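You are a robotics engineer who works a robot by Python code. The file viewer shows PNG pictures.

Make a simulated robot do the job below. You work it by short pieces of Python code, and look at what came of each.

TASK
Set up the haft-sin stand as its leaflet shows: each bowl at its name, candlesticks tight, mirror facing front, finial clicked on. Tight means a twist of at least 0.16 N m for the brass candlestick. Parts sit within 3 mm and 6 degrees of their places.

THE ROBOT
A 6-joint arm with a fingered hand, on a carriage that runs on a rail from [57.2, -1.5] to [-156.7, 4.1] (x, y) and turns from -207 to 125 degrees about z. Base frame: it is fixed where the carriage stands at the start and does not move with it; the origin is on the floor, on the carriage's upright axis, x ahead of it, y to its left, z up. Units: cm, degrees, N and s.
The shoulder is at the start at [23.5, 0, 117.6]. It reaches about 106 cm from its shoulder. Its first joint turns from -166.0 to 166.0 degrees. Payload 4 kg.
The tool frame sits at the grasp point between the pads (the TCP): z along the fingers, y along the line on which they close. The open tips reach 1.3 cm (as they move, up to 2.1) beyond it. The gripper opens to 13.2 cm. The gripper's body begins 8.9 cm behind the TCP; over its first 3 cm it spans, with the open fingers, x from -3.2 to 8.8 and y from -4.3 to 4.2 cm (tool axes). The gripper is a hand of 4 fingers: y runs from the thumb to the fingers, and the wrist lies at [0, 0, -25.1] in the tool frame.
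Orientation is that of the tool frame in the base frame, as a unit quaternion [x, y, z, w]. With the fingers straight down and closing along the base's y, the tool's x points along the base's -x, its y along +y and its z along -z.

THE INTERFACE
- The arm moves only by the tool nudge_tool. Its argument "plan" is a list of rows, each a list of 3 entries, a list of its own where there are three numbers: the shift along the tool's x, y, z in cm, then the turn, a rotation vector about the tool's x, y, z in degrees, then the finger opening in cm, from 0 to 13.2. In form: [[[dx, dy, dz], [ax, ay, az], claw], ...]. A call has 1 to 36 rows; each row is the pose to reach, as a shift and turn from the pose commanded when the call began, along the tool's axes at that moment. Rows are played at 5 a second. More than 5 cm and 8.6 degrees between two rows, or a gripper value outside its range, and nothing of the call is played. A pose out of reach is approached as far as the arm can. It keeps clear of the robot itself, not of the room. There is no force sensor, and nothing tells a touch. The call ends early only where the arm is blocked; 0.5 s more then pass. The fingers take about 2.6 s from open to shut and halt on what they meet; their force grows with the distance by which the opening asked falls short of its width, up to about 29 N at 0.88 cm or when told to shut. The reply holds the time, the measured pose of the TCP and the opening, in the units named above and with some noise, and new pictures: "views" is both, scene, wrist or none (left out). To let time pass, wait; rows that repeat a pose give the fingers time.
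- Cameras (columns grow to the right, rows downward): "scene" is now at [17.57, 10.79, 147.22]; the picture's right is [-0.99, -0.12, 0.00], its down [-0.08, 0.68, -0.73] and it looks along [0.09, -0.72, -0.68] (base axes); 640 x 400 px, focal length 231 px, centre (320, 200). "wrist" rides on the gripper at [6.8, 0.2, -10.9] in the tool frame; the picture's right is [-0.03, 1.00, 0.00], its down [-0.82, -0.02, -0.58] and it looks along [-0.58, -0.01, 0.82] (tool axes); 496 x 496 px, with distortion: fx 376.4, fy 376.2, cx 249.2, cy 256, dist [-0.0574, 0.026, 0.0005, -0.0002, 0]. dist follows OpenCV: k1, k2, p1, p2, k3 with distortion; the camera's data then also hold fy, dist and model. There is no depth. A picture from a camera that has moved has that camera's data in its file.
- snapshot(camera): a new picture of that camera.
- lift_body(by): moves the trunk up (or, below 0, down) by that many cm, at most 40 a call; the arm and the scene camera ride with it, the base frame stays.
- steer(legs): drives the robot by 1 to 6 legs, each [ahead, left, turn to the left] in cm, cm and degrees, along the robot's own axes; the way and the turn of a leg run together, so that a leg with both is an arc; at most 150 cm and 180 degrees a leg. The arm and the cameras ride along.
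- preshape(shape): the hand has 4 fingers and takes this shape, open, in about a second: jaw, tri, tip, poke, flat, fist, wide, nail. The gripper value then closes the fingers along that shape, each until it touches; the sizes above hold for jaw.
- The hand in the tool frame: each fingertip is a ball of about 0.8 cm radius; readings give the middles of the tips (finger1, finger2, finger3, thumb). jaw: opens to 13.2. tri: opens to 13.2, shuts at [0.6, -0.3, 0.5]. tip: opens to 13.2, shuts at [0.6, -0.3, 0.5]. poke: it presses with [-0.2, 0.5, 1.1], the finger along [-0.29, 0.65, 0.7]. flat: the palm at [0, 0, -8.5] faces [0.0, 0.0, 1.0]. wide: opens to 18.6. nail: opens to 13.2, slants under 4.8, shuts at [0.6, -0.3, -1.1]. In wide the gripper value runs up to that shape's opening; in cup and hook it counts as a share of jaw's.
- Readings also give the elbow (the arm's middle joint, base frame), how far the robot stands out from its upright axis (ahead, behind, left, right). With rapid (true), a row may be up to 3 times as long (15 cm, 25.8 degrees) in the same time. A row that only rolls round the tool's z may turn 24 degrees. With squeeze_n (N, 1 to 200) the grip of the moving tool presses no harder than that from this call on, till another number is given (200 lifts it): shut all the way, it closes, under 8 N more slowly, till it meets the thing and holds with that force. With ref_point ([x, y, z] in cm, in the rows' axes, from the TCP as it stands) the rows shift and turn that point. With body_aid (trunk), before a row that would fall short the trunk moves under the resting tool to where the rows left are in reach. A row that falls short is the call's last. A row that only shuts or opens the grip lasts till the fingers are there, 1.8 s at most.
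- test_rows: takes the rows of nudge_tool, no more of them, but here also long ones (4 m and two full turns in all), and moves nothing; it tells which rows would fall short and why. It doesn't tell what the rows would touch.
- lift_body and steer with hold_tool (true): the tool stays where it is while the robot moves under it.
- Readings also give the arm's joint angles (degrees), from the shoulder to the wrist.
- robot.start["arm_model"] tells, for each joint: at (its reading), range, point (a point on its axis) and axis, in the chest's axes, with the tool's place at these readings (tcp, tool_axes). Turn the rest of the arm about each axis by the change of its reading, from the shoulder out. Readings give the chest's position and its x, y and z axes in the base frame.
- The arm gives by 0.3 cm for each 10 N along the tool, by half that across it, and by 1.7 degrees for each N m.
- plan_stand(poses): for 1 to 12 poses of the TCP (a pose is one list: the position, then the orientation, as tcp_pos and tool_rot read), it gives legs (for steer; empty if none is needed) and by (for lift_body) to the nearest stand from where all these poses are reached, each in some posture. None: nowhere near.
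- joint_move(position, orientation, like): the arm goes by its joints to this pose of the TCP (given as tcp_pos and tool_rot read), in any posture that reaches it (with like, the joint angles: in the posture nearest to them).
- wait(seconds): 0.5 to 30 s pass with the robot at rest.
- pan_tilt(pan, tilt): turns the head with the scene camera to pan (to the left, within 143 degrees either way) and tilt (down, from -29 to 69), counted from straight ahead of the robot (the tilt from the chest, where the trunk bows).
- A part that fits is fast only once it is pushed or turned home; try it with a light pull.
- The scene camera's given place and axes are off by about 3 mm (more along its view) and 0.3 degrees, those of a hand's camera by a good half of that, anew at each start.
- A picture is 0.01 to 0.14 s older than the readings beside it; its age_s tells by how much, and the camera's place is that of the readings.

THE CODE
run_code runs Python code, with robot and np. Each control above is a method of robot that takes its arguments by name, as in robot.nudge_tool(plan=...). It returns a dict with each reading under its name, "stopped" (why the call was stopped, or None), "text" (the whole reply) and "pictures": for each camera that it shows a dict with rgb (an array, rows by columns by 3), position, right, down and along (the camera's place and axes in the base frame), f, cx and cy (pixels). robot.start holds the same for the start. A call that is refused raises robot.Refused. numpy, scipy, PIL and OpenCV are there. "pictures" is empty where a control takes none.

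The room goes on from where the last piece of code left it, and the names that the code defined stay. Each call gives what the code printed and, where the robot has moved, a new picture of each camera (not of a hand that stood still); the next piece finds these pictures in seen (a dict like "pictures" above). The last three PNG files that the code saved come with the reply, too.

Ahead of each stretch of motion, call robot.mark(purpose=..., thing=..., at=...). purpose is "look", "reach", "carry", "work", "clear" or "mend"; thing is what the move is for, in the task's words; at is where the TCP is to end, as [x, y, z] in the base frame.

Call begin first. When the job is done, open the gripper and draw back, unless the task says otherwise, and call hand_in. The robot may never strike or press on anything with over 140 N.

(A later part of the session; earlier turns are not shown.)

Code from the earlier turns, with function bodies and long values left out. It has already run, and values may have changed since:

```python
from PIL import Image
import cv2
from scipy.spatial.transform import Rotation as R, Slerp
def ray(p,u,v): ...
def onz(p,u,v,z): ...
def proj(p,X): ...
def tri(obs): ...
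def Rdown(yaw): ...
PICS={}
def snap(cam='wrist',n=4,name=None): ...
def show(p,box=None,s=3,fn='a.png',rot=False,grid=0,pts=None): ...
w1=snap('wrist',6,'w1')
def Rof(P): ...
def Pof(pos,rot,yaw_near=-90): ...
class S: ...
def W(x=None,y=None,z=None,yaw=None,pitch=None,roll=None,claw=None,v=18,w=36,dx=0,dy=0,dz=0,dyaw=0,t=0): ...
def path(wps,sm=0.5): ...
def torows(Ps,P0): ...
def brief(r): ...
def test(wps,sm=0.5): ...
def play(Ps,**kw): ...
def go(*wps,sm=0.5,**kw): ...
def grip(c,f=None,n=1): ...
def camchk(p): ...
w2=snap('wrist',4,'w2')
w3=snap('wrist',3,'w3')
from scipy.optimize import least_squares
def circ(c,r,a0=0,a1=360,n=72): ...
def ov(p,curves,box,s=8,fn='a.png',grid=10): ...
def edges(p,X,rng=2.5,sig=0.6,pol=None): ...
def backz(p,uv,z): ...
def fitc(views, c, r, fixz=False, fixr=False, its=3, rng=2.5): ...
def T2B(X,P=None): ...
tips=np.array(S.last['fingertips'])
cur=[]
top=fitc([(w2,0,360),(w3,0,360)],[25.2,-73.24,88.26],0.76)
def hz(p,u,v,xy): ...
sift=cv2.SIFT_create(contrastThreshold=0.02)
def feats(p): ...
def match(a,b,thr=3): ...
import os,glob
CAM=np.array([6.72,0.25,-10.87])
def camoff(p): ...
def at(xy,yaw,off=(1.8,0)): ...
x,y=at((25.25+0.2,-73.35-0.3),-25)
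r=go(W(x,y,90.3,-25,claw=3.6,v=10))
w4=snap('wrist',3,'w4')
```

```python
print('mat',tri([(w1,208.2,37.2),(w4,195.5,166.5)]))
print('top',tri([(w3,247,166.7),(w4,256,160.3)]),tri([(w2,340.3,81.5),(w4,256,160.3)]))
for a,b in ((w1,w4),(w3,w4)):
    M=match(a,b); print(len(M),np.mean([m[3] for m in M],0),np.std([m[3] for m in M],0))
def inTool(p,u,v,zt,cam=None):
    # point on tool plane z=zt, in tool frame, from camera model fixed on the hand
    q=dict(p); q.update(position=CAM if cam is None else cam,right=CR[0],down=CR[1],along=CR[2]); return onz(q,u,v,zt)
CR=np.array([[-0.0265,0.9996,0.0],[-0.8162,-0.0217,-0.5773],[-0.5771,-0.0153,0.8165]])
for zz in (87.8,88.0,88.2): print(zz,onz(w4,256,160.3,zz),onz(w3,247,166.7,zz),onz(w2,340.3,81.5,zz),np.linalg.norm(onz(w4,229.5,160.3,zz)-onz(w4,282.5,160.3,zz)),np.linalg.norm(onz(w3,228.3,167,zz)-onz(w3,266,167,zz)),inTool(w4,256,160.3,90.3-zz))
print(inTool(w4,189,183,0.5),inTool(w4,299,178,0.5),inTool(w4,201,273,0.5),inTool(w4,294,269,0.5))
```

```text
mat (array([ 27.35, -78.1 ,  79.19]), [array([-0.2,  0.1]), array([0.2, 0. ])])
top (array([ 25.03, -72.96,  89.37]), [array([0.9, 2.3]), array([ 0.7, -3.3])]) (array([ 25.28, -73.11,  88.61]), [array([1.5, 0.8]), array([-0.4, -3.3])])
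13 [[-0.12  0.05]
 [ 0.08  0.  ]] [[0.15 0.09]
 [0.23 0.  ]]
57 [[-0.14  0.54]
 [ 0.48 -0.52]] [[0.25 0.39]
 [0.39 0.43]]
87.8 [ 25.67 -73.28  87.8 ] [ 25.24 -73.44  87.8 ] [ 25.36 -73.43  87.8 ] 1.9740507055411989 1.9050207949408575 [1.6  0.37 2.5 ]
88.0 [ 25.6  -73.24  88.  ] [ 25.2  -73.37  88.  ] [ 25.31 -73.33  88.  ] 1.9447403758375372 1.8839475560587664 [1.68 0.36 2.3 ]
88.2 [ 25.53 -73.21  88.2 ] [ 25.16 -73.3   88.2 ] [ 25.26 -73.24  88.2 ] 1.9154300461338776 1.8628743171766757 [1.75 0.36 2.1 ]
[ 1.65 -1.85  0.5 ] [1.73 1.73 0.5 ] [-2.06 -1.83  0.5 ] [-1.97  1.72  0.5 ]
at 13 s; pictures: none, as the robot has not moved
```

```python
FE={}
def feats2(n):
    if n not in FE: FE[n]=feats(PICS[n])
    return FE[n]
def match2(na,nb,thr=4):
    a,b=PICS[na],PICS[nb]; ka,da=feats2(na);kb,db=feats2(nb); out=[]
    for m,n in cv2.BFMatcher().knnMatch(da,db,k=2):
        if m.distance<0.75*n.distance:
            if np.linalg.norm(ka[m.queryIdx]-kb[m.trainIdx])<3: continue
            X,e=tri([(a,*ka[m.queryIdx]),(b,*kb[m.trainIdx])])
            if np.abs(e).max()<thr and 75<X[2]<110 and np.linalg.norm(X-a['position'])>15: out.append((m.queryIdx,m.trainIdx))
    return out
def tracks(names):
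    par={}
    def fd(a):
        while par.setdefault(a,a)!=a: a=par[a]
        return a
    for i,a in enumerate(names):
        for b in names[i+1:]:
            for p_,q_ in match2(a,b): par[fd((a,p_))]=fd((b,q_))
    G={}
    for k in list(par): G.setdefault(fd(k),[]).append(k)
    return [[(n,*feats2(n)[0][i]) for n,i in g] for g in G.values() if len({n for n,i in g})==len(g)]
def camM(p):
    M=np.array([p['right'],p['down'],p['along']]).T; return R.from_matrix(M)
def und(p,uv):
    K=np.array([[p['f'],0,p['cx']],[0,p.get('fy',p['f']),p['cy']],[0,0,1.]]); D=np.array(p['dist'],float) if 'dist' in p else np.zeros(5)
    return cv2.undistortPoints(np.array(uv,float).reshape(-1,1,2),K,D)[:,0]
def BA(names,TR,sp=0.12,sr=0.15,spx=0.3):
    idx={n:i for i,n in enumerate(names)}
    ti=np.array([j for j,t in enumerate(TR) for o in t]); ci=np.array([idx[o[0]] for t in TR for o in t])
    xy=np.array([und(PICS[o[0]],o[1:])[0] for t in TR for o in t])
    P0=np.array([PICS[n]['position'] for n in names]); R0=R.concatenate([camM(PICS[n]) for n in names])
    def solve(x):
        x=x.reshape(-1,6); Pp=P0+x[:,:3]; Rr=R.from_rotvec(np.radians(x[:,3:]))*R0
        d=Rr[ci].apply(np.c_[xy,np.ones(len(xy))]); d/=np.linalg.norm(d,axis=1)[:,None]
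        M=np.eye(3)-d[:,:,None]*d[:,None,:]; A=np.zeros((len(TR),3,3)); b=np.zeros((len(TR),3))
        np.add.at(A,ti,M); np.add.at(b,ti,np.einsum('nij,nj->ni',M,Pp[ci])); X=np.linalg.solve(A,b[...,None])[...,0]
        c=Rr[ci].inv().apply(X[ti]-Pp[ci]); e=(c[:,:2]/c[:,2:]-xy)*376
        return X,e,Pp,Rr
    def f(x):
        e=solve(x)[1].ravel()/spx; e=np.sign(e)*np.sqrt(4*np.log1p(e**2/4)); y=x.reshape(-1,6)
        return np.r_[e,(y[:,:3]/sp).ravel(),(y[:,3:]/sr).ravel()]
    s=least_squares(f,np.zeros(6*len(names))); X,e,Pp,Rr=solve(s.x)
    print('med px',np.median(abs(e)),'tracks',len(TR)); out={}
    for i,n in enumerate(names):
        print(n,s.x.reshape(-1,6)[i]); q=dict(PICS[n]); M=Rr[i].as_matrix(); q.update(position=Pp[i],right=M[:,0],down=M[:,1],along=M[:,2]); out[n]=q
    return out,X,e,ti
names=['w1','w2','w3','w4']
TR=tracks(names)
man=[[('w1',208.2,37.2),('w4',195.5,166.5)],[('w2',340.3,81.5),('w3',247,166.7),('w4',256,160.3)]]
B,X,e,ti=BA(names,TR+man*3)
print(X[-2:],e[-5:])
cm={'w1':np.array([32.16,-80.40,102.25,-60.85,0,0]),'w2':S.log[0][0],'w3':S.log[1][0],'w4':S.log[2][0]}
for n in names:
    Rt=Rof(cm[n]); print(n,Rt.inv().apply(B[n]['position']-cm[n][:3]),np.degrees((Rt.inv()*camM(B[n])*R.from_matrix(CR.T).inv()).as_rotvec()),np.degrees((Rt.inv()*camM(PICS[n])*R.from_matrix(CR.T).inv()).as_rotvec()))
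```

```text
med px 0.060889630938694816 tracks 421
w1 [ 0.   -0.02  0.01  0.05  0.09 -0.01]
w2 [-0.   -0.12  0.03 -0.   -0.11  0.02]
w3 [ 0.05  0.01  0.08  0.08 -0.09  0.04]
w4 [-0.05  0.14 -0.13 -0.2   0.11 -0.04]
[[ 27.3  -78.11  78.89]
 [ 25.08 -72.95  89.16]] [[ 0.04 -0.03]
 [-0.07 -0.  ]
 [-0.12  0.06]
 [ 0.16 -0.02]
 [-0.01  0.04]]
w1 [  7.01   0.21 -10.93] [-0.02  0.07 -0.06] [-0.07 -0.02 -0.07]
w2 [  6.97   0.13 -10.81] [-0.15 -0.29  0.04] [-0.04 -0.28  0.03]
w3 [  7.08   0.11 -10.96] [ 0.09  0.1  -0.33] [ 0.21  0.07 -0.29]
w4 [  6.98   0.44 -10.84] [0.26 0.16 0.17] [0.03 0.14 0.13]
at 13 s; pictures: none, as the robot has not moved
```

```python
c1=X[-1].copy(); b4=B['w4']
for nm,(u,v),(uL,uR) in [('collar',(255.2,135),(220,290.3)),('basetop',(253.5,100.8),(224,283))]:
    Y=hz(b4,u,v,c1[:2]); print(nm,Y,np.linalg.norm(onz(b4,uL,v,Y[2])-onz(b4,uR,v,Y[2])))
print('sleeve d',np.linalg.norm(onz(b4,229.5,160.3,c1[2])-onz(b4,282.5,160.3,c1[2])))
q=inTool(w4,256,160.3,1.1); print(q)
PIN=np.array([1.72,-0.05])
d=Rof(S.P).apply([q[0]-PIN[0],q[1]-PIN[1],0]); print(d)
r=go(W(dx=d[0],dy=d[1],dz=-0.3,v=4),W(z=88.75,v=5),sm=0.3)
w5=snap('wrist',2,'w5')
r=grip(0,22)
w6=snap('wrist',2,'w6')
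show(w5,(150,60,350,260),5,'a.png',grid=10);show(w6,(150,60,350,260),5,'b.png',grid=10)
```

```text
collar [ 25.08 -72.95  86.42] 2.7548874755453885
basetop [ 25.07 -72.98  80.61] 3.0736252995669373
sleeve d 1.7557527088558658
[2.14 0.35 1.1 ]
[-0.21  0.54  0.  ]
t 14.3 cmd [ 26.87 -73.87  88.75 -25.     0.     0.  ] err [-0.11  0.1  -0.13 -0.18 -0.25 -0.06] gap 3.63 J [29.1, 43.7, 0.0, 109.2, -0.4, 27.3, -154.3] stop None
t 15.8 cmd [ 26.87 -73.87  88.75 -25.     0.     0.  ] err [-0.1   0.1  -0.11 -0.18 -0.25 -0.06] gap 1.22 J [29.1, 43.7, 0.0, 109.2, -0.5, 27.3, -154.3] stop None
tips [[1.82, 1.93, 0.56], [-1.82, 1.13, 0.52], [-1.81, -1.05, 0.46], [1.79, -1.49, 0.52]]
at 16 s; pictures: scene, wrist, a.png, b.png
```

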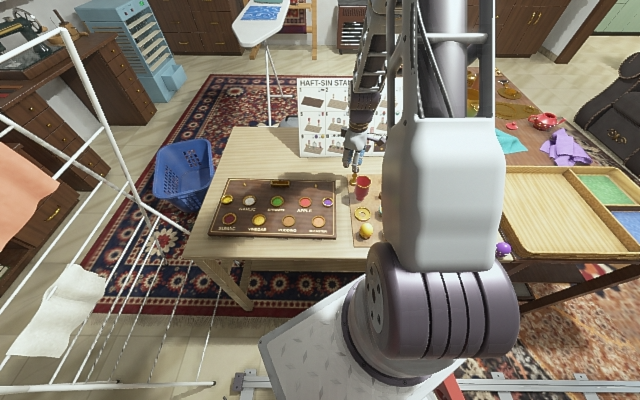

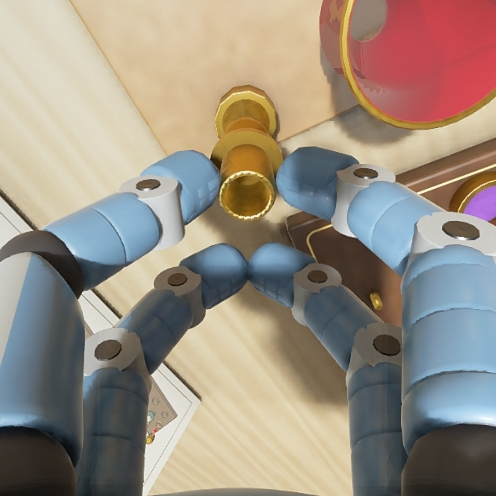

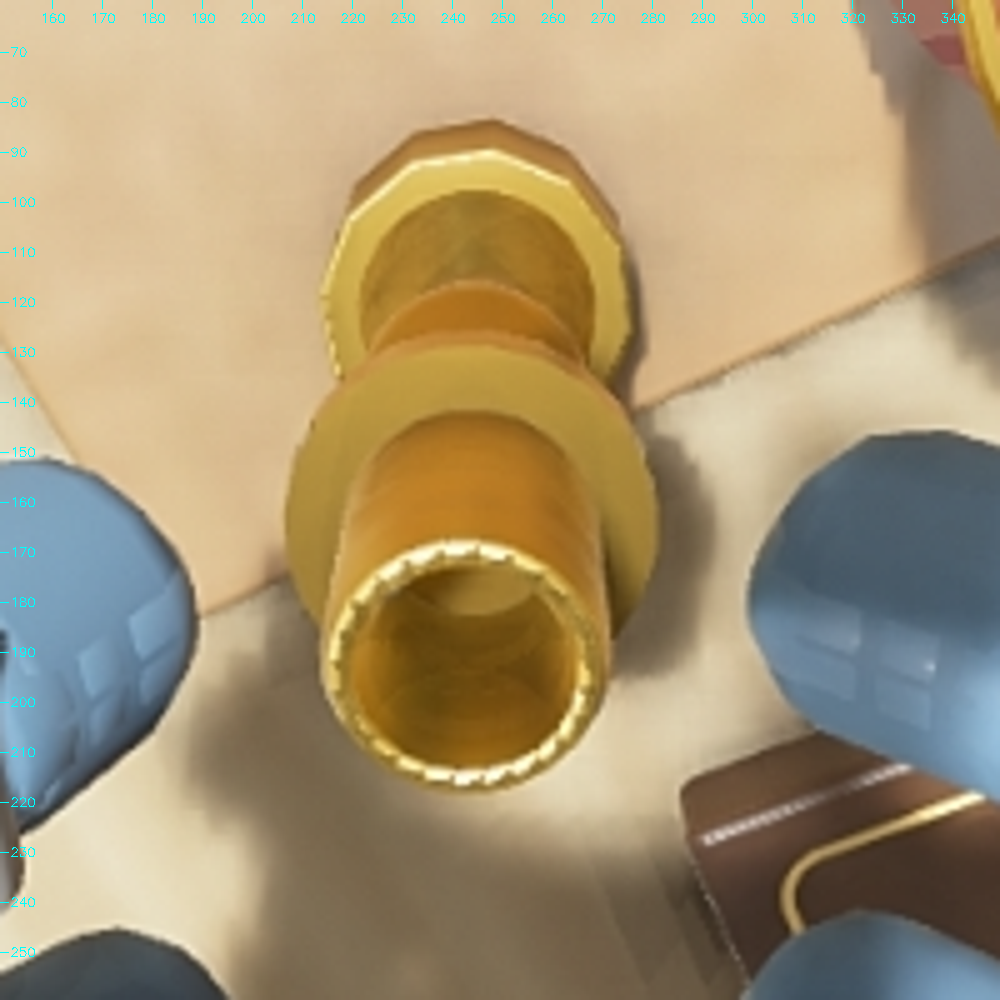

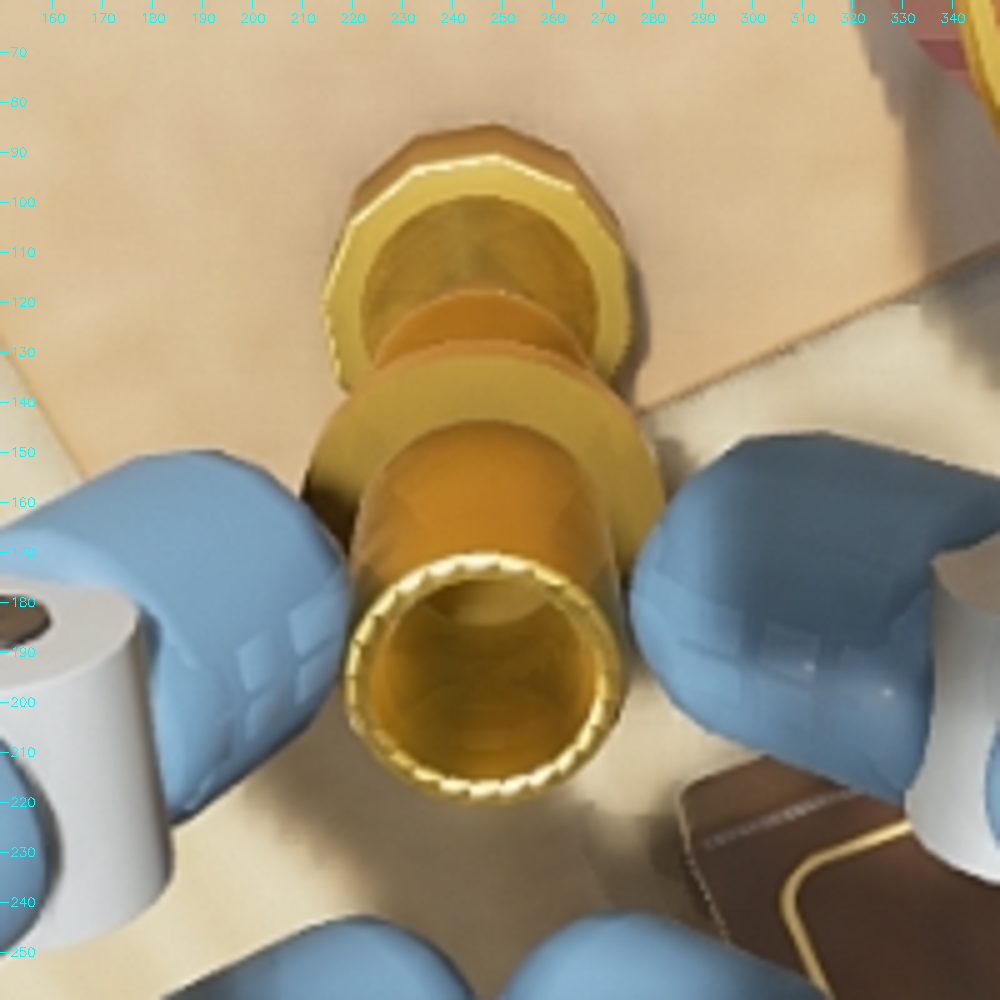

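```python
show(w6,(350,275,400,325),16,'a.png',grid=5); show(w1,(375,0,425,50),16,'b.png',grid=5)
print(tri([(B['w1'],401,25.5),(w6,377,302)]))
```

```text
(array([ 39.83, -70.46,  80.64]), [array([-0.8,  0.8]), array([ 1.1, -0.1])])
at 16 s; pictures: a.png, b.png
```

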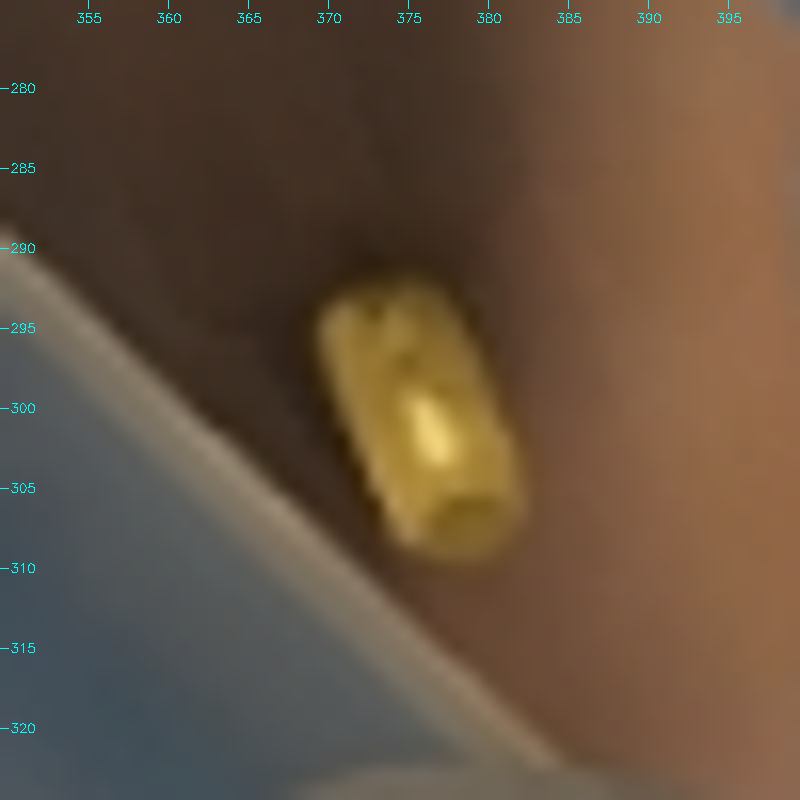

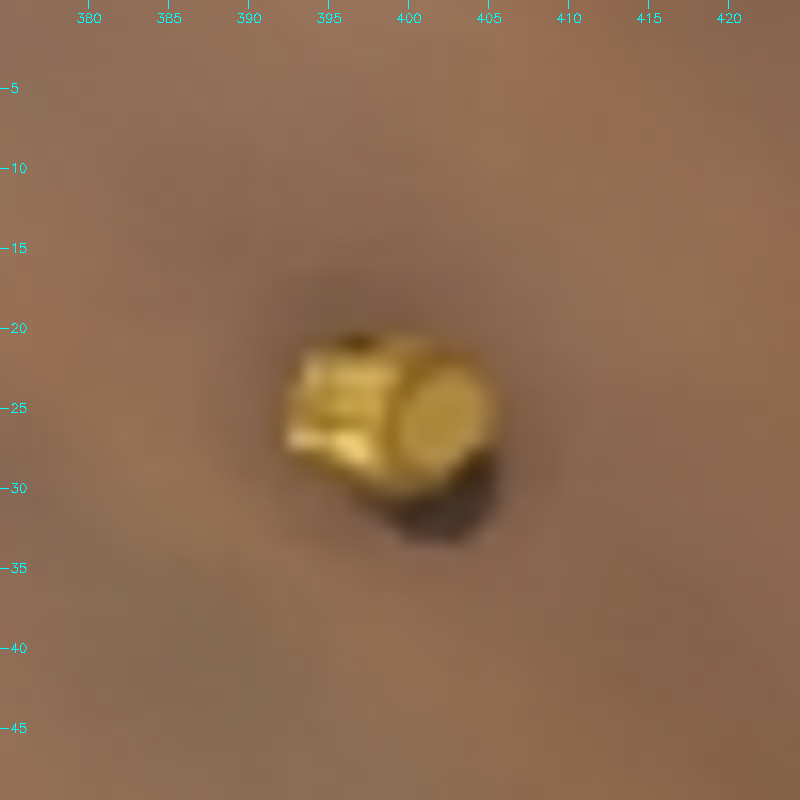

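```python
st,e_=tri([(B['w1'],402,25.7),(w6,378.7,307.4)]); print(st,e_,tri([(B['w1'],396.3,24.8),(w6,373.3,294.3)]))
robot.mark(purpose='carry',thing='first brass candlestick to its stud',at=[41.7,-70.4,91.3])
x,y=at(st[:2],3,(1.7+2.5,0))
r=go(W(z=93.3,v=9),W(x,y,93.0,3,v=14),sm=0.6)
w7=snap('wrist',3,'w7'); camchk(w7); show(w7,(170,30,330,230),6,'a.png',grid=10)
```

```text
[ 39.68 -70.5   81.3 ] [array([-0.7,  0.7]), array([ 0.9, -0.1])] (array([ 39.72, -70.51,  79.94]), [array([-0.6,  0.7]), array([ 0.9, -0.1])])
t 19.6 cmd [ 43.88 -70.29  93.     3.     0.     0.  ] err [-0.1  -0.   -0.12 -0.14  0.01 -0.23] gap 0.79 J [10.2, 38.5, 0.0, 110.6, 0.1, 31.0, -164.0] stop None
cam in cmd tool [  6.9371   0.1985 -10.94  ] [-0.0269  0.9997 -0.0009] [-0.5782 -0.0149  0.8157]
at 20 s; pictures: scene, wrist, a.png
```

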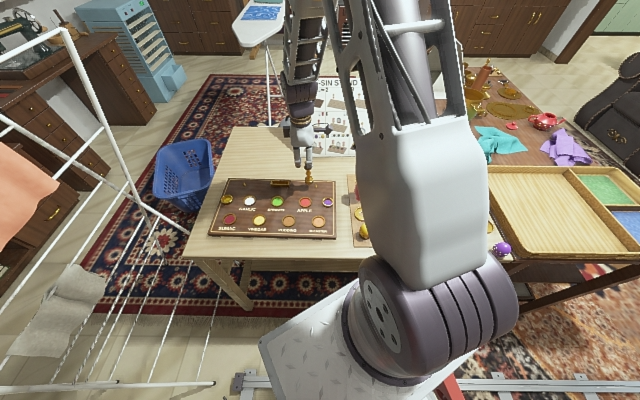

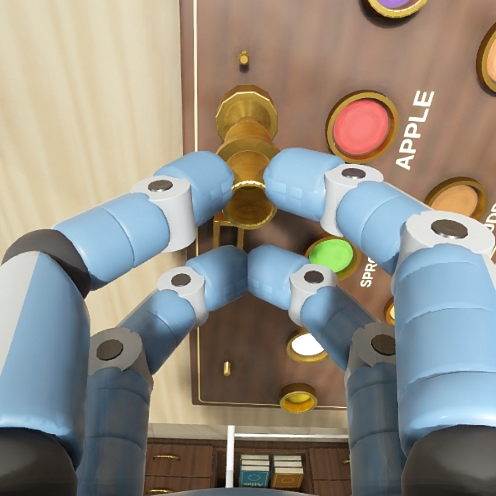

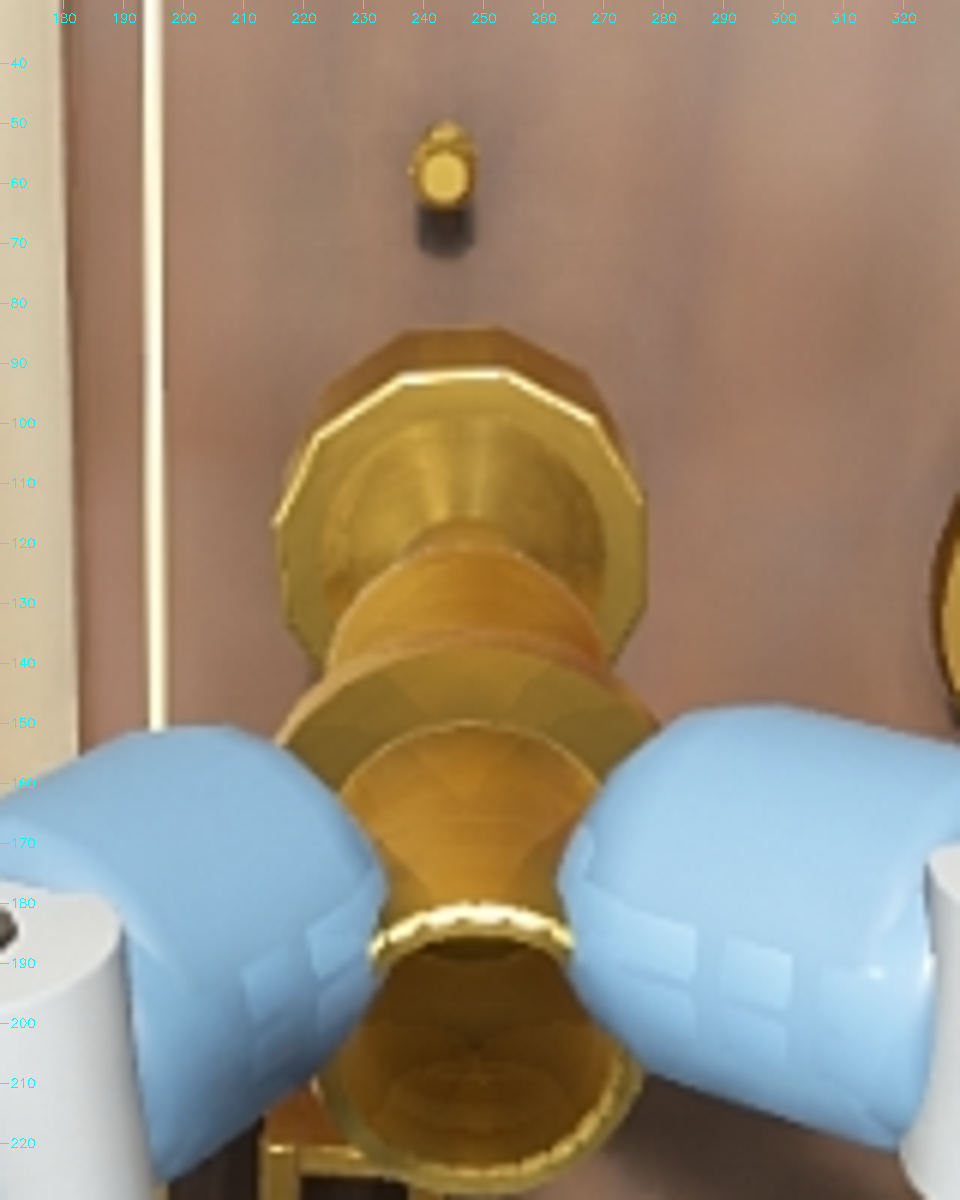

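```python
print(S.last['fingertips'],S.last['finger_gap'])
show(w7,(130,100,380,330),5,'a.png',grid=10); show(w6,(130,100,380,330),5,'b.png',grid=10)
s3=snap('scene',3,'s3'); show(s3,(280,130,340,200),14,'c.png',grid=10)
```

```text
[[1.85, 1.35, 0.45], [-1.88, 0.48, 0.41], [-1.72, -0.45, 0.36], [1.82, -1.07, 0.44]] 0.79
at 20 s; pictures: a.png, b.png, c.png
```

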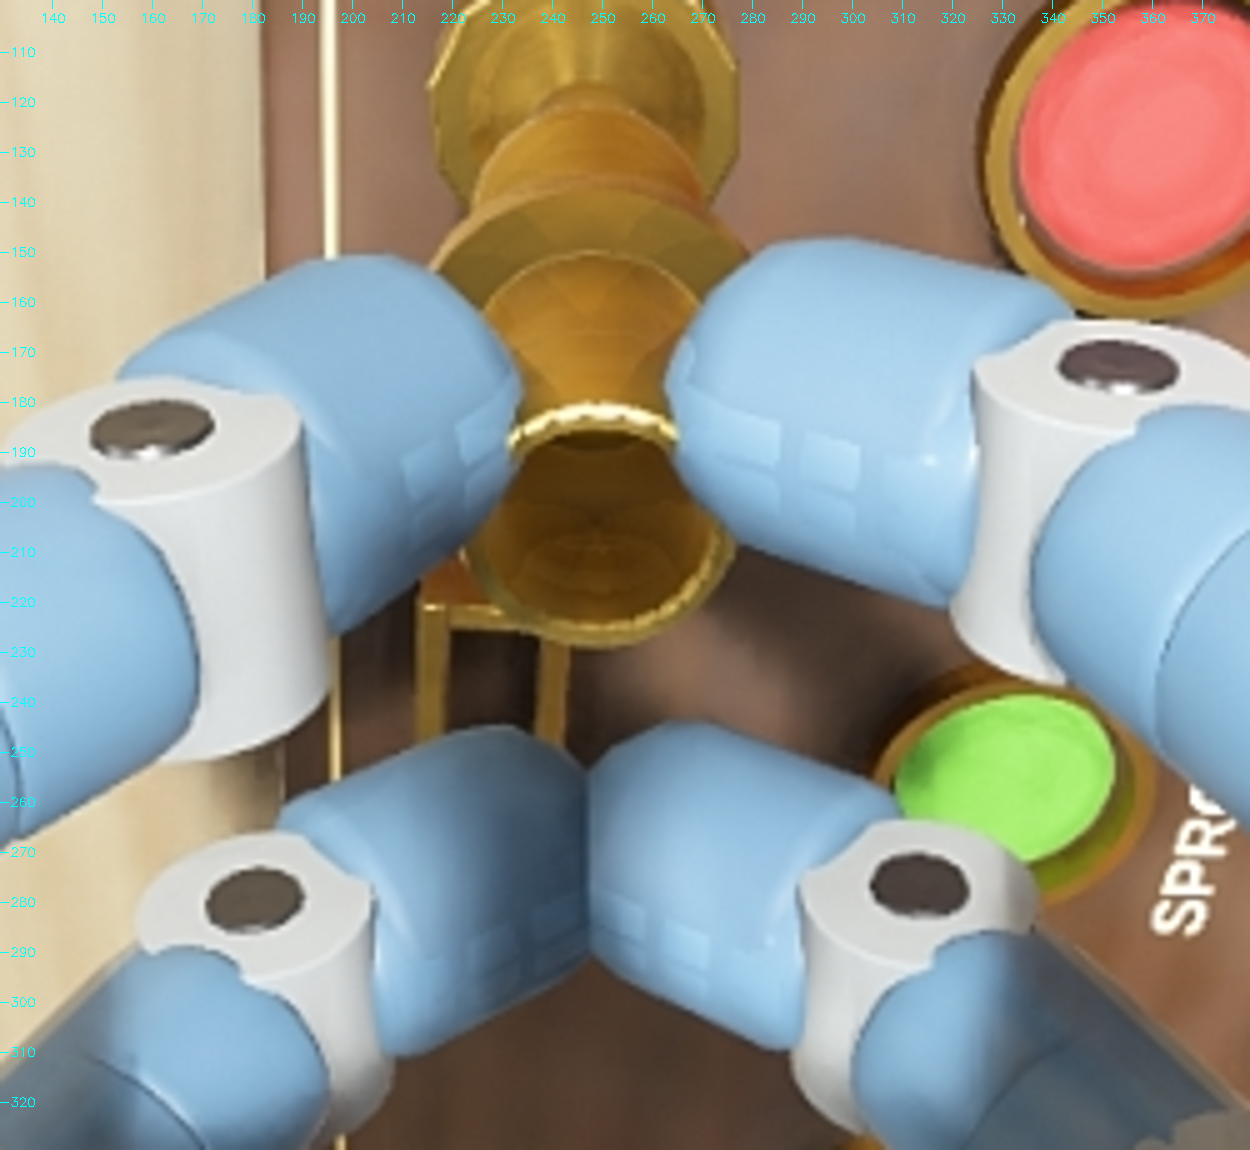

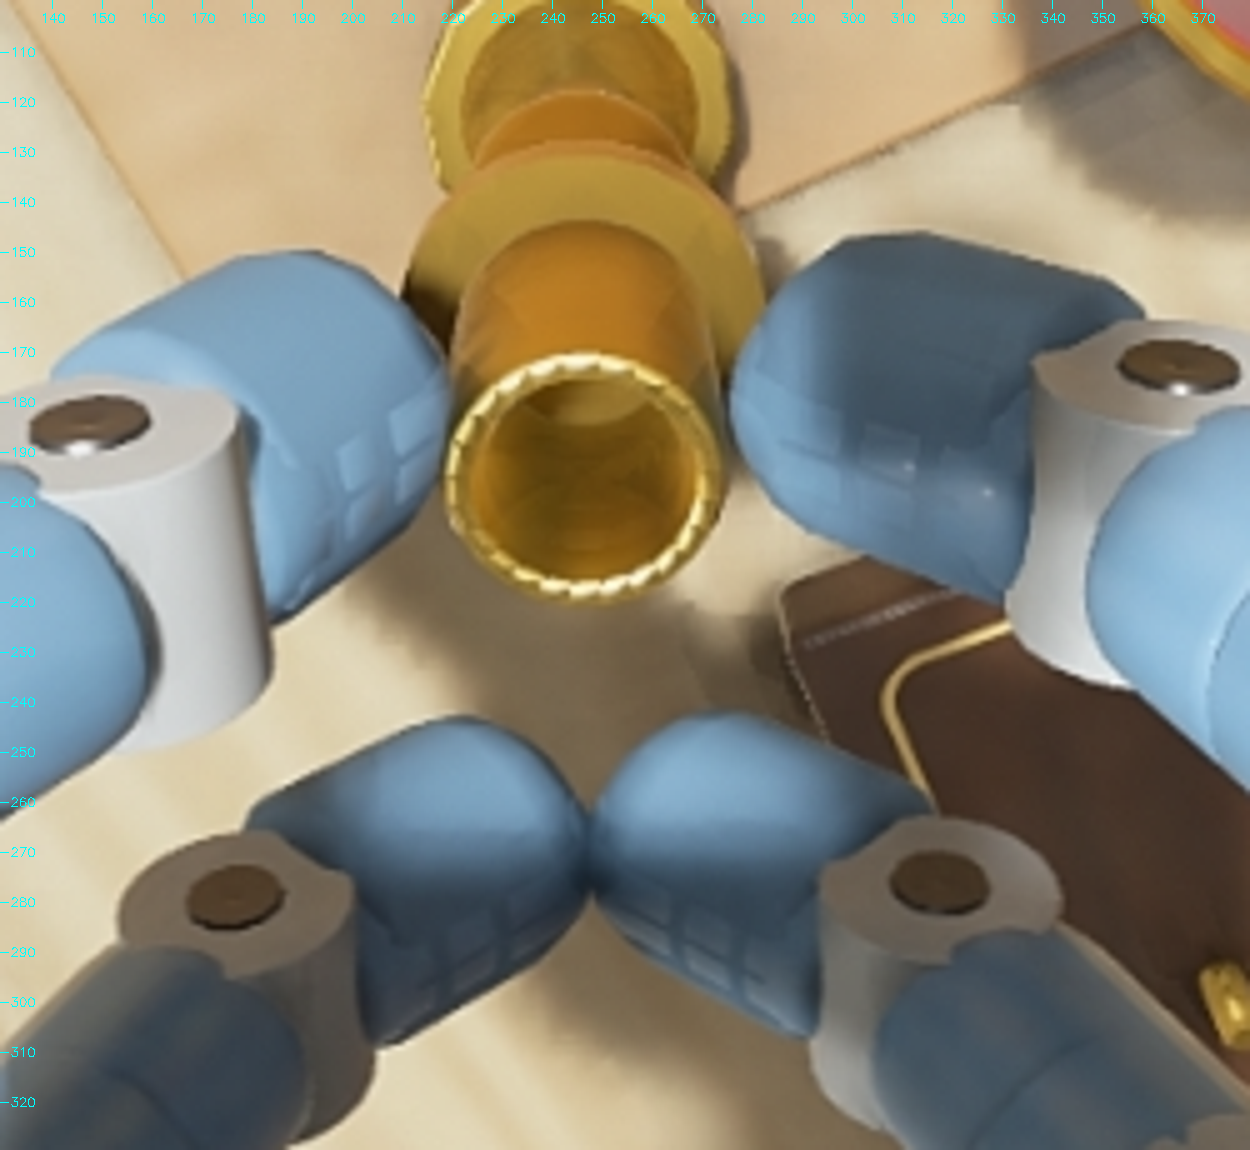

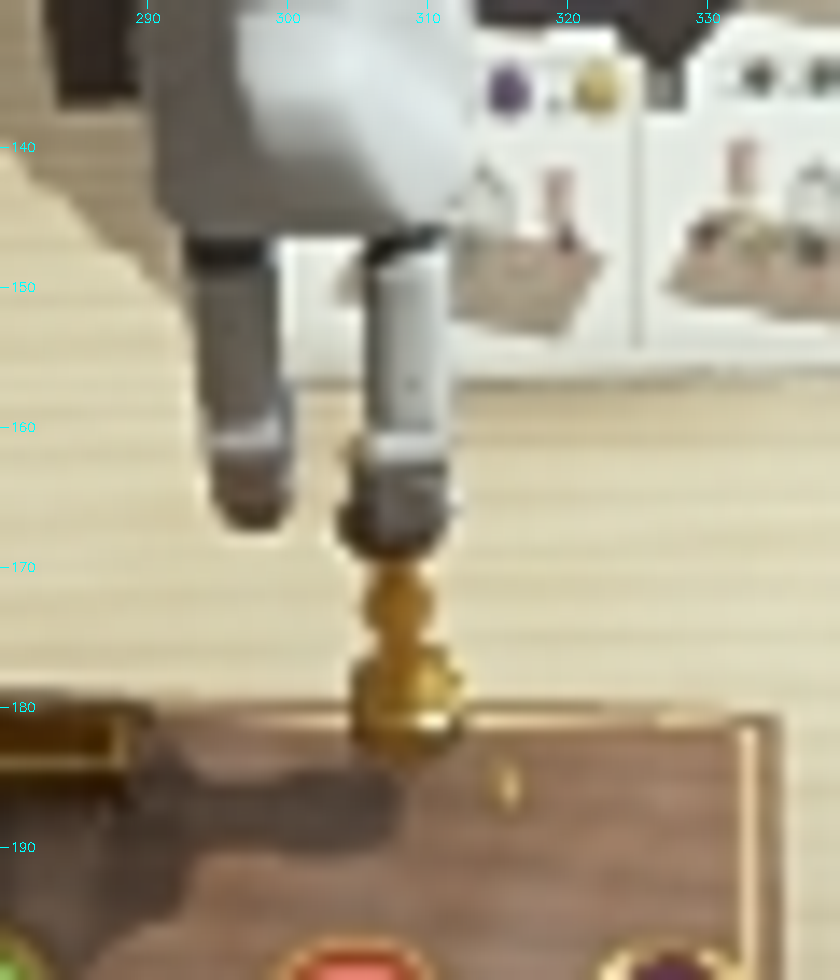

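```python
def cfit(Q):
    Q=np.array(Q)[:,:2]; A=np.c_[2*Q,np.ones(len(Q))]; s=np.linalg.lstsq(A,(Q**2).sum(1),rcond=None)[0]; r=np.sqrt(s[2]+s[0]**2+s[1]**2)
    return np.array([s[0],s[1],r]),np.round(np.hypot(*(Q-s[:2]).T)-r,3)
def tp(p):
    q=dict(p); q.update(position=CAM*[1,-1,-1],right=CR[0]*[1,-1,-1],down=CR[1]*[1,-1,-1],along=CR[2]*[1,-1,-1]); return q
V=[(215,117),(222.3,101),(236.5,91.2),(254,90.7),(269,98.7),(277.3,113.5),(277,129),(217,132.5)]
print(cfit([inTool(w7,u,v,8.15) for u,v in V]))
print('top',inTool(w7,249,204.3,-0.45),'w5 top',inTool(w5,243,192.3,-0.45),'w5 base',inTool(w5,244.6,120,8.15))
print('stud',inTool(w7,243.8,59.5,11.7), tri([(B['w1'],402,25.7),(w6,378.7,307.4),(w7,243.8,59.5)]))
r=go(W(z=92.2,v=3),sm=0.3,squeeze_n=10); print(r['fingertips'])
w8=snap('wrist',3,'w8'); show(w8,(170,30,330,240),6,'a.png',grid=10)
```

```text
(array([ 1.4 , -0.02,  1.57]), array([ 0.01, -0.01, -0.  , -0.01,  0.01,  0.01, -0.01, -0.  ]))
top [ 1.31  0.1  -0.45] w5 top [ 1.73 -0.07 -0.45] w5 base [ 1.54 -0.11  8.15]
stud [ 3.83 -0.12 11.7 ] (array([ 39.83, -70.55,  81.13]), [array([-0.2,  2.2]), array([ 0.2, -0.1]), array([ 1.9, -1.5])])
t 20.6 cmd [ 43.88 -70.29  92.2    3.     0.     0.  ] err [-0.25 -0.02 -0.07 -0.14  0.01 -0.23] gap 0.78 J [10.3, 39.4, 0.0, 110.7, 0.1, 30.0, -164.1] stop None
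[[1.85, 1.44, 0.43], [-1.88, 0.48, 0.41], [-1.72, -0.45, 0.36], [1.96, -1.18, 0.57]]
at 21 s; pictures: scene, wrist, a.png
```

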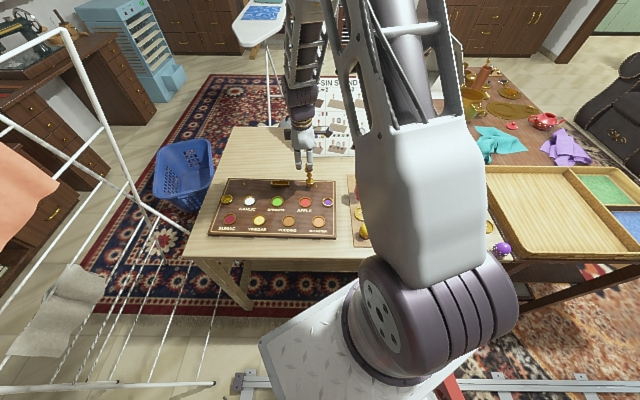

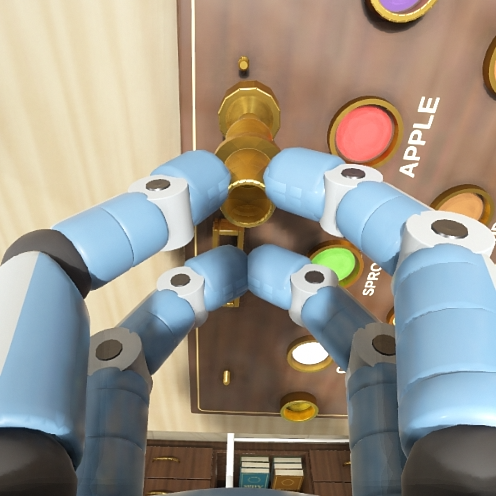

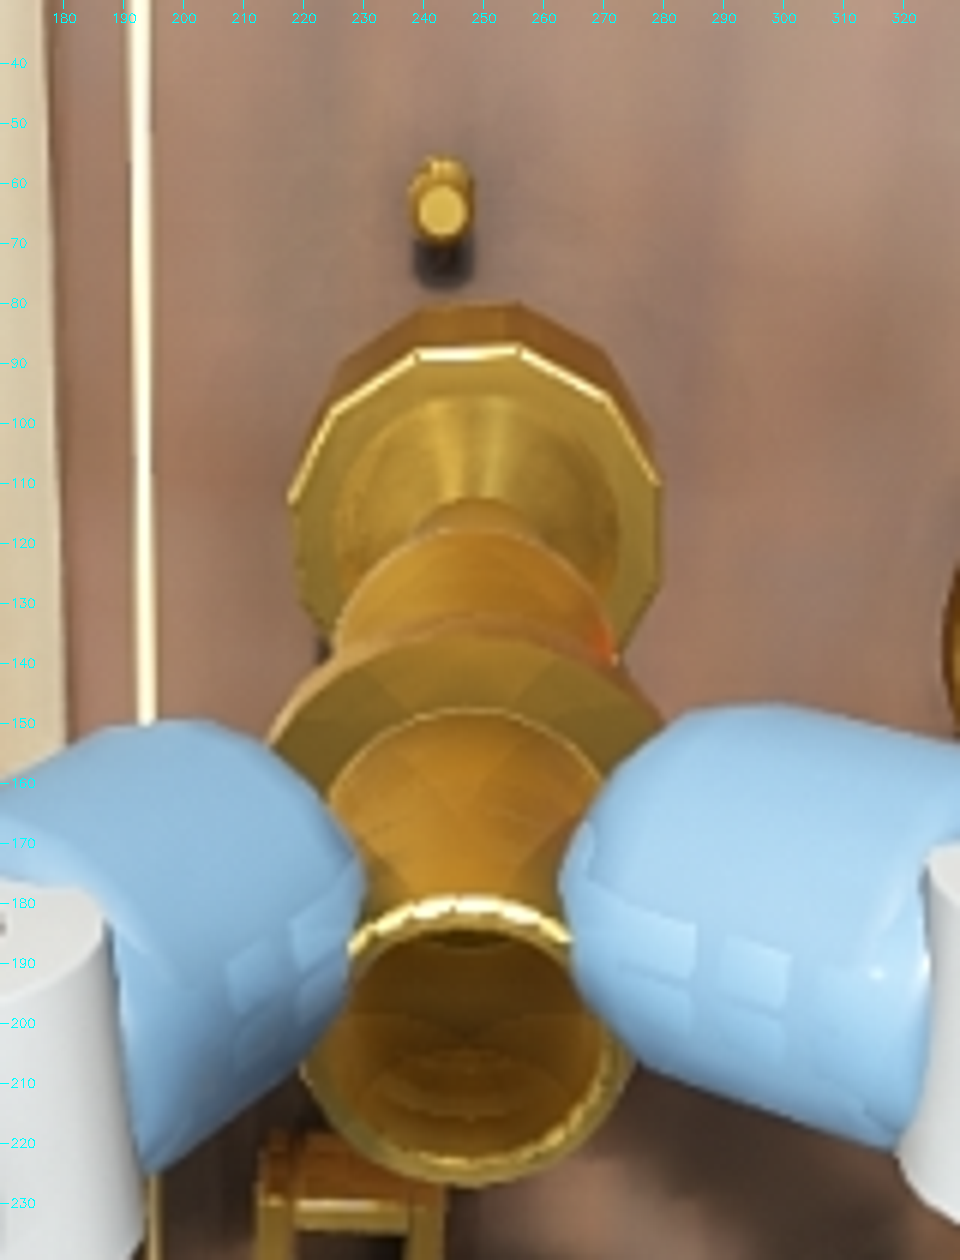

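```python
V=[(217.3,113.3),(224.7,97.6),(238.8,87.7),(256.2,87),(271.2,95.3),(279.6,110.3),(279.4,125.7),(219.2,129)]
print(cfit([inTool(w8,u,v,8.15) for u,v in V]))
for z in (9.5,9.85,10.2): print('bottom verts',z,inTool(w8,239.5,80.2,z),inTool(w8,256,79.5,z))
print('w5 bottom vert',inTool(w5,247,83.3,9.85),inTool(w5,247,89.5,8.15))
print('top',inTool(w8,247.3,203,-0.45))
for z in (10.7,10.95,11.2): print('stud',inTool(w8,243.1,64.5,z))
names=['w1','w2','w3','w4','w5','w7','w8']
TR=tracks(names)
man=[[('w1',208.2,37.2),('w4',195.5,166.5)],[('w1',402,25.7),('w5',378.7,307.4),('w7',243.8,59.5),('w8',243.1,64.5)],[('w3',248,119),('w4',253.5,100.8),('w5',244.6,120)],[('w2',340.3,81.5),('w3',247,166.7),('w4',256,160.3),('w5',243,192.3)]]
B,X,e,ti=BA(names,TR+man*3); print(X[-4:],e[-13:].T)
```

```text
(array([1.56, 0.1 , 1.57]), array([ 0.01, -0.01, -0.  , -0.  ,  0.01,  0.01, -0.01, -0.  ]))
bottom verts 9.5 [ 3.16 -0.33  9.5 ] [3.17 0.5  9.5 ]
bottom verts 9.85 [ 3.1  -0.34  9.85] [3.11 0.5  9.85]
bottom verts 10.2 [ 3.04 -0.35 10.2 ] [ 3.05  0.51 10.2 ]
w5 bottom vert [2.94 0.04 9.85] [2.97 0.05 8.15]
top [ 1.36  0.05 -0.45]
stud [ 3.72 -0.15 10.7 ]
stud [ 3.68 -0.15 10.95]
stud [ 3.65 -0.16 11.2 ]
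med px 0.07469068038504934 tracks 630
w1 [ 0.07 -0.1   0.04 -0.02  0.05 -0.03]
w2 [-0.02 -0.07  0.08 -0.03 -0.13 -0.01]
w3 [ 0.06 -0.02  0.06  0.08 -0.1   0.01]
w4 [-0.07  0.01 -0.29 -0.21 -0.03 -0.  ]
w5 [ 0.07  0.02  0.13  0.01  0.13 -0.04]
w7 [-0.12  0.2  -0.23 -0.27 -0.21  0.01]
w8 [ 0.   -0.04  0.22  0.37  0.28  0.01]
[[ 27.37 -78.27  78.64]
 [ 39.82 -70.55  81.23]
 [ 25.19 -73.16  80.13]
 [ 25.17 -73.11  88.77]] [[-0.04  0.07 -0.02  0.04  0.01  0.01 -0.17  0.03 -0.02 -0.16  0.18  0.01  0.04]
 [ 0.03  0.    0.05 -0.01 -0.23  0.21 -0.26  0.52 -0.11  0.01  0.12 -0.06  0.05]]
at 21 s; pictures: none, as the robot has not moved
```

```python
def tm(dx,dy,**k):
    d=Rof(S.P).apply([dx,dy,0]); return W(dx=d[0],dy=d[1],**k)
r=go(tm(2.09,-0.24,dz=-0.5,v=4),W(t=0.2),W(z=90.75,v=1.5),sm=0.3); print(r['fingertips'])
w9=snap('wrist',3,'w9'); camchk(w9); show(w9,(170,30,330,240),6,'a.png',grid=10)
```

```text
t 22.6 cmd [ 41.8  -70.63  90.75   3.     0.     0.  ] err [-0.09 -0.12  0.16 -0.14  0.   -0.11] gap 0.72 J [12.4, 40.6, 0.0, 111.1, -0.1, 28.4, -166.1] stop None
[[1.85, 1.44, 0.43], [-1.88, 0.48, 0.41], [-1.72, -0.45, 0.36], [1.96, -1.18, 0.57]]
cam in cmd tool [  6.8543   0.1631 -11.11  ] [-0.0273  0.9996  0.0003] [-0.5757 -0.0159  0.8175]
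at 23 s; pictures: scene, wrist, a.png
```

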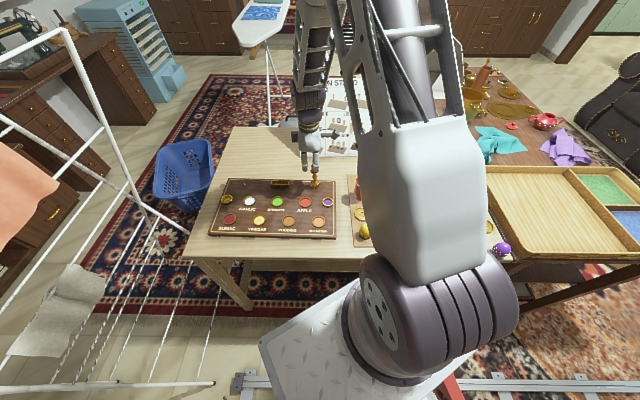

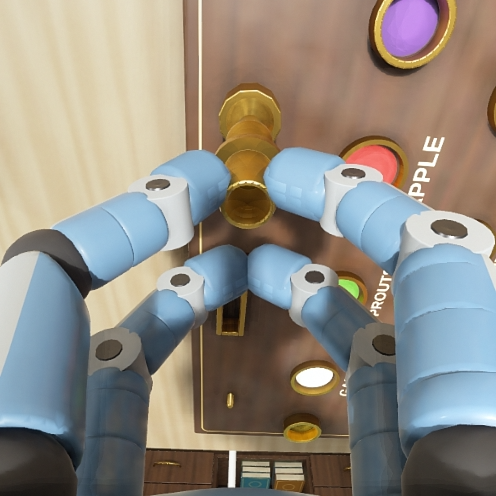

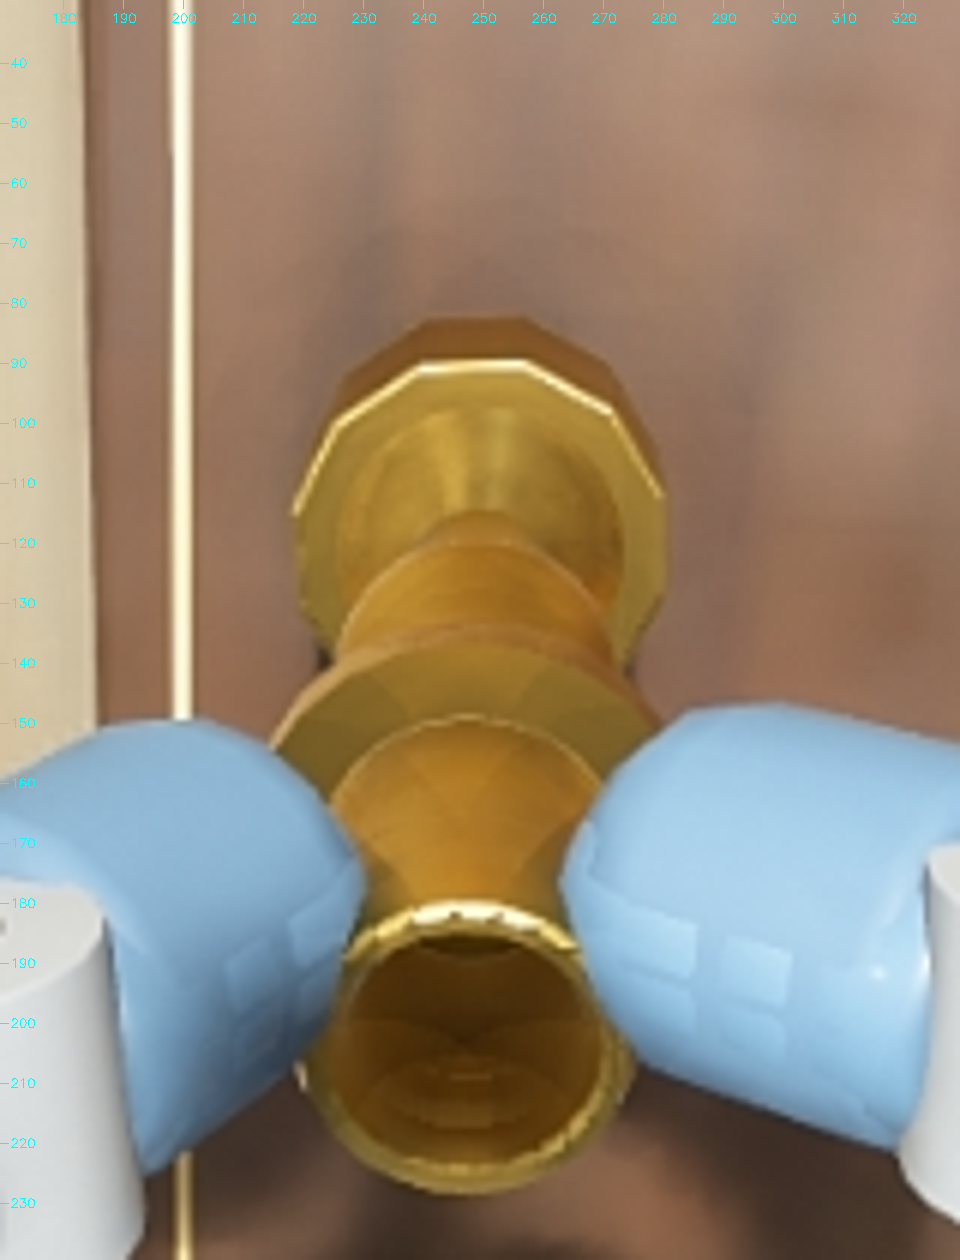

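```python
def ortho(p,z,x0,x1,y0,y1,res=0.04):
    # picture as seen from the robot: right = -x, up = -y
    xs=np.arange(x1,x0,-res); ys=np.arange(y0,y1,res); Xg,Yg=np.meshgrid(xs,ys)
    Q=np.c_[Xg.ravel(),Yg.ravel(),np.full(Xg.size,z)]; uv=fproj(p,Q).reshape(*Xg.shape,2).astype(np.float32)
    return cv2.remap(p['rgb'],uv[...,0],uv[...,1],cv2.INTER_CUBIC)
def fproj(p,X):
    X=np.atleast_2d(X)-np.array(p['position']); zc=X@np.array(p['along']); zc=np.where(zc<1,1e-3,zc); x=X@np.array(p['right'])/zc; y=X@np.array(p['down'])/zc
    if 'dist' in p:
        k1,k2,p1,p2,k3=p['dist']; r2=x*x+y*y; s=1+k1*r2+k2*r2*r2
        x,y=x*s+2*p1*x*y+p2*(r2+2*x*x),y*s+p1*(r2+2*y*y)+2*p2*x*y
    return np.clip(np.c_[x*p['f']+p['cx'],y*p.get('fy',p['f'])+p['cy']],-1e4,1e4)
def moved(p,x):
    q=dict(p); M=(R.from_rotvec(np.radians(x[3:6]))*camM(p)).as_matrix(); q.update(position=np.array(p['position'])+x[:3],right=M[:,0],down=M[:,1],along=M[:,2]); return q
o8=ortho(w8,79.95,33,78,-78,-52,0.035);o9=ortho(w9,79.95,33,78,-78,-52,0.035)
Image.fromarray(np.vstack([o8,o9])).save('a.png')
show(w9,None,3,'b.png',grid=20);show(w8,None,3,'c.png',grid=20)
```

```text
at 23 s; pictures: a.png, b.png, c.png
```

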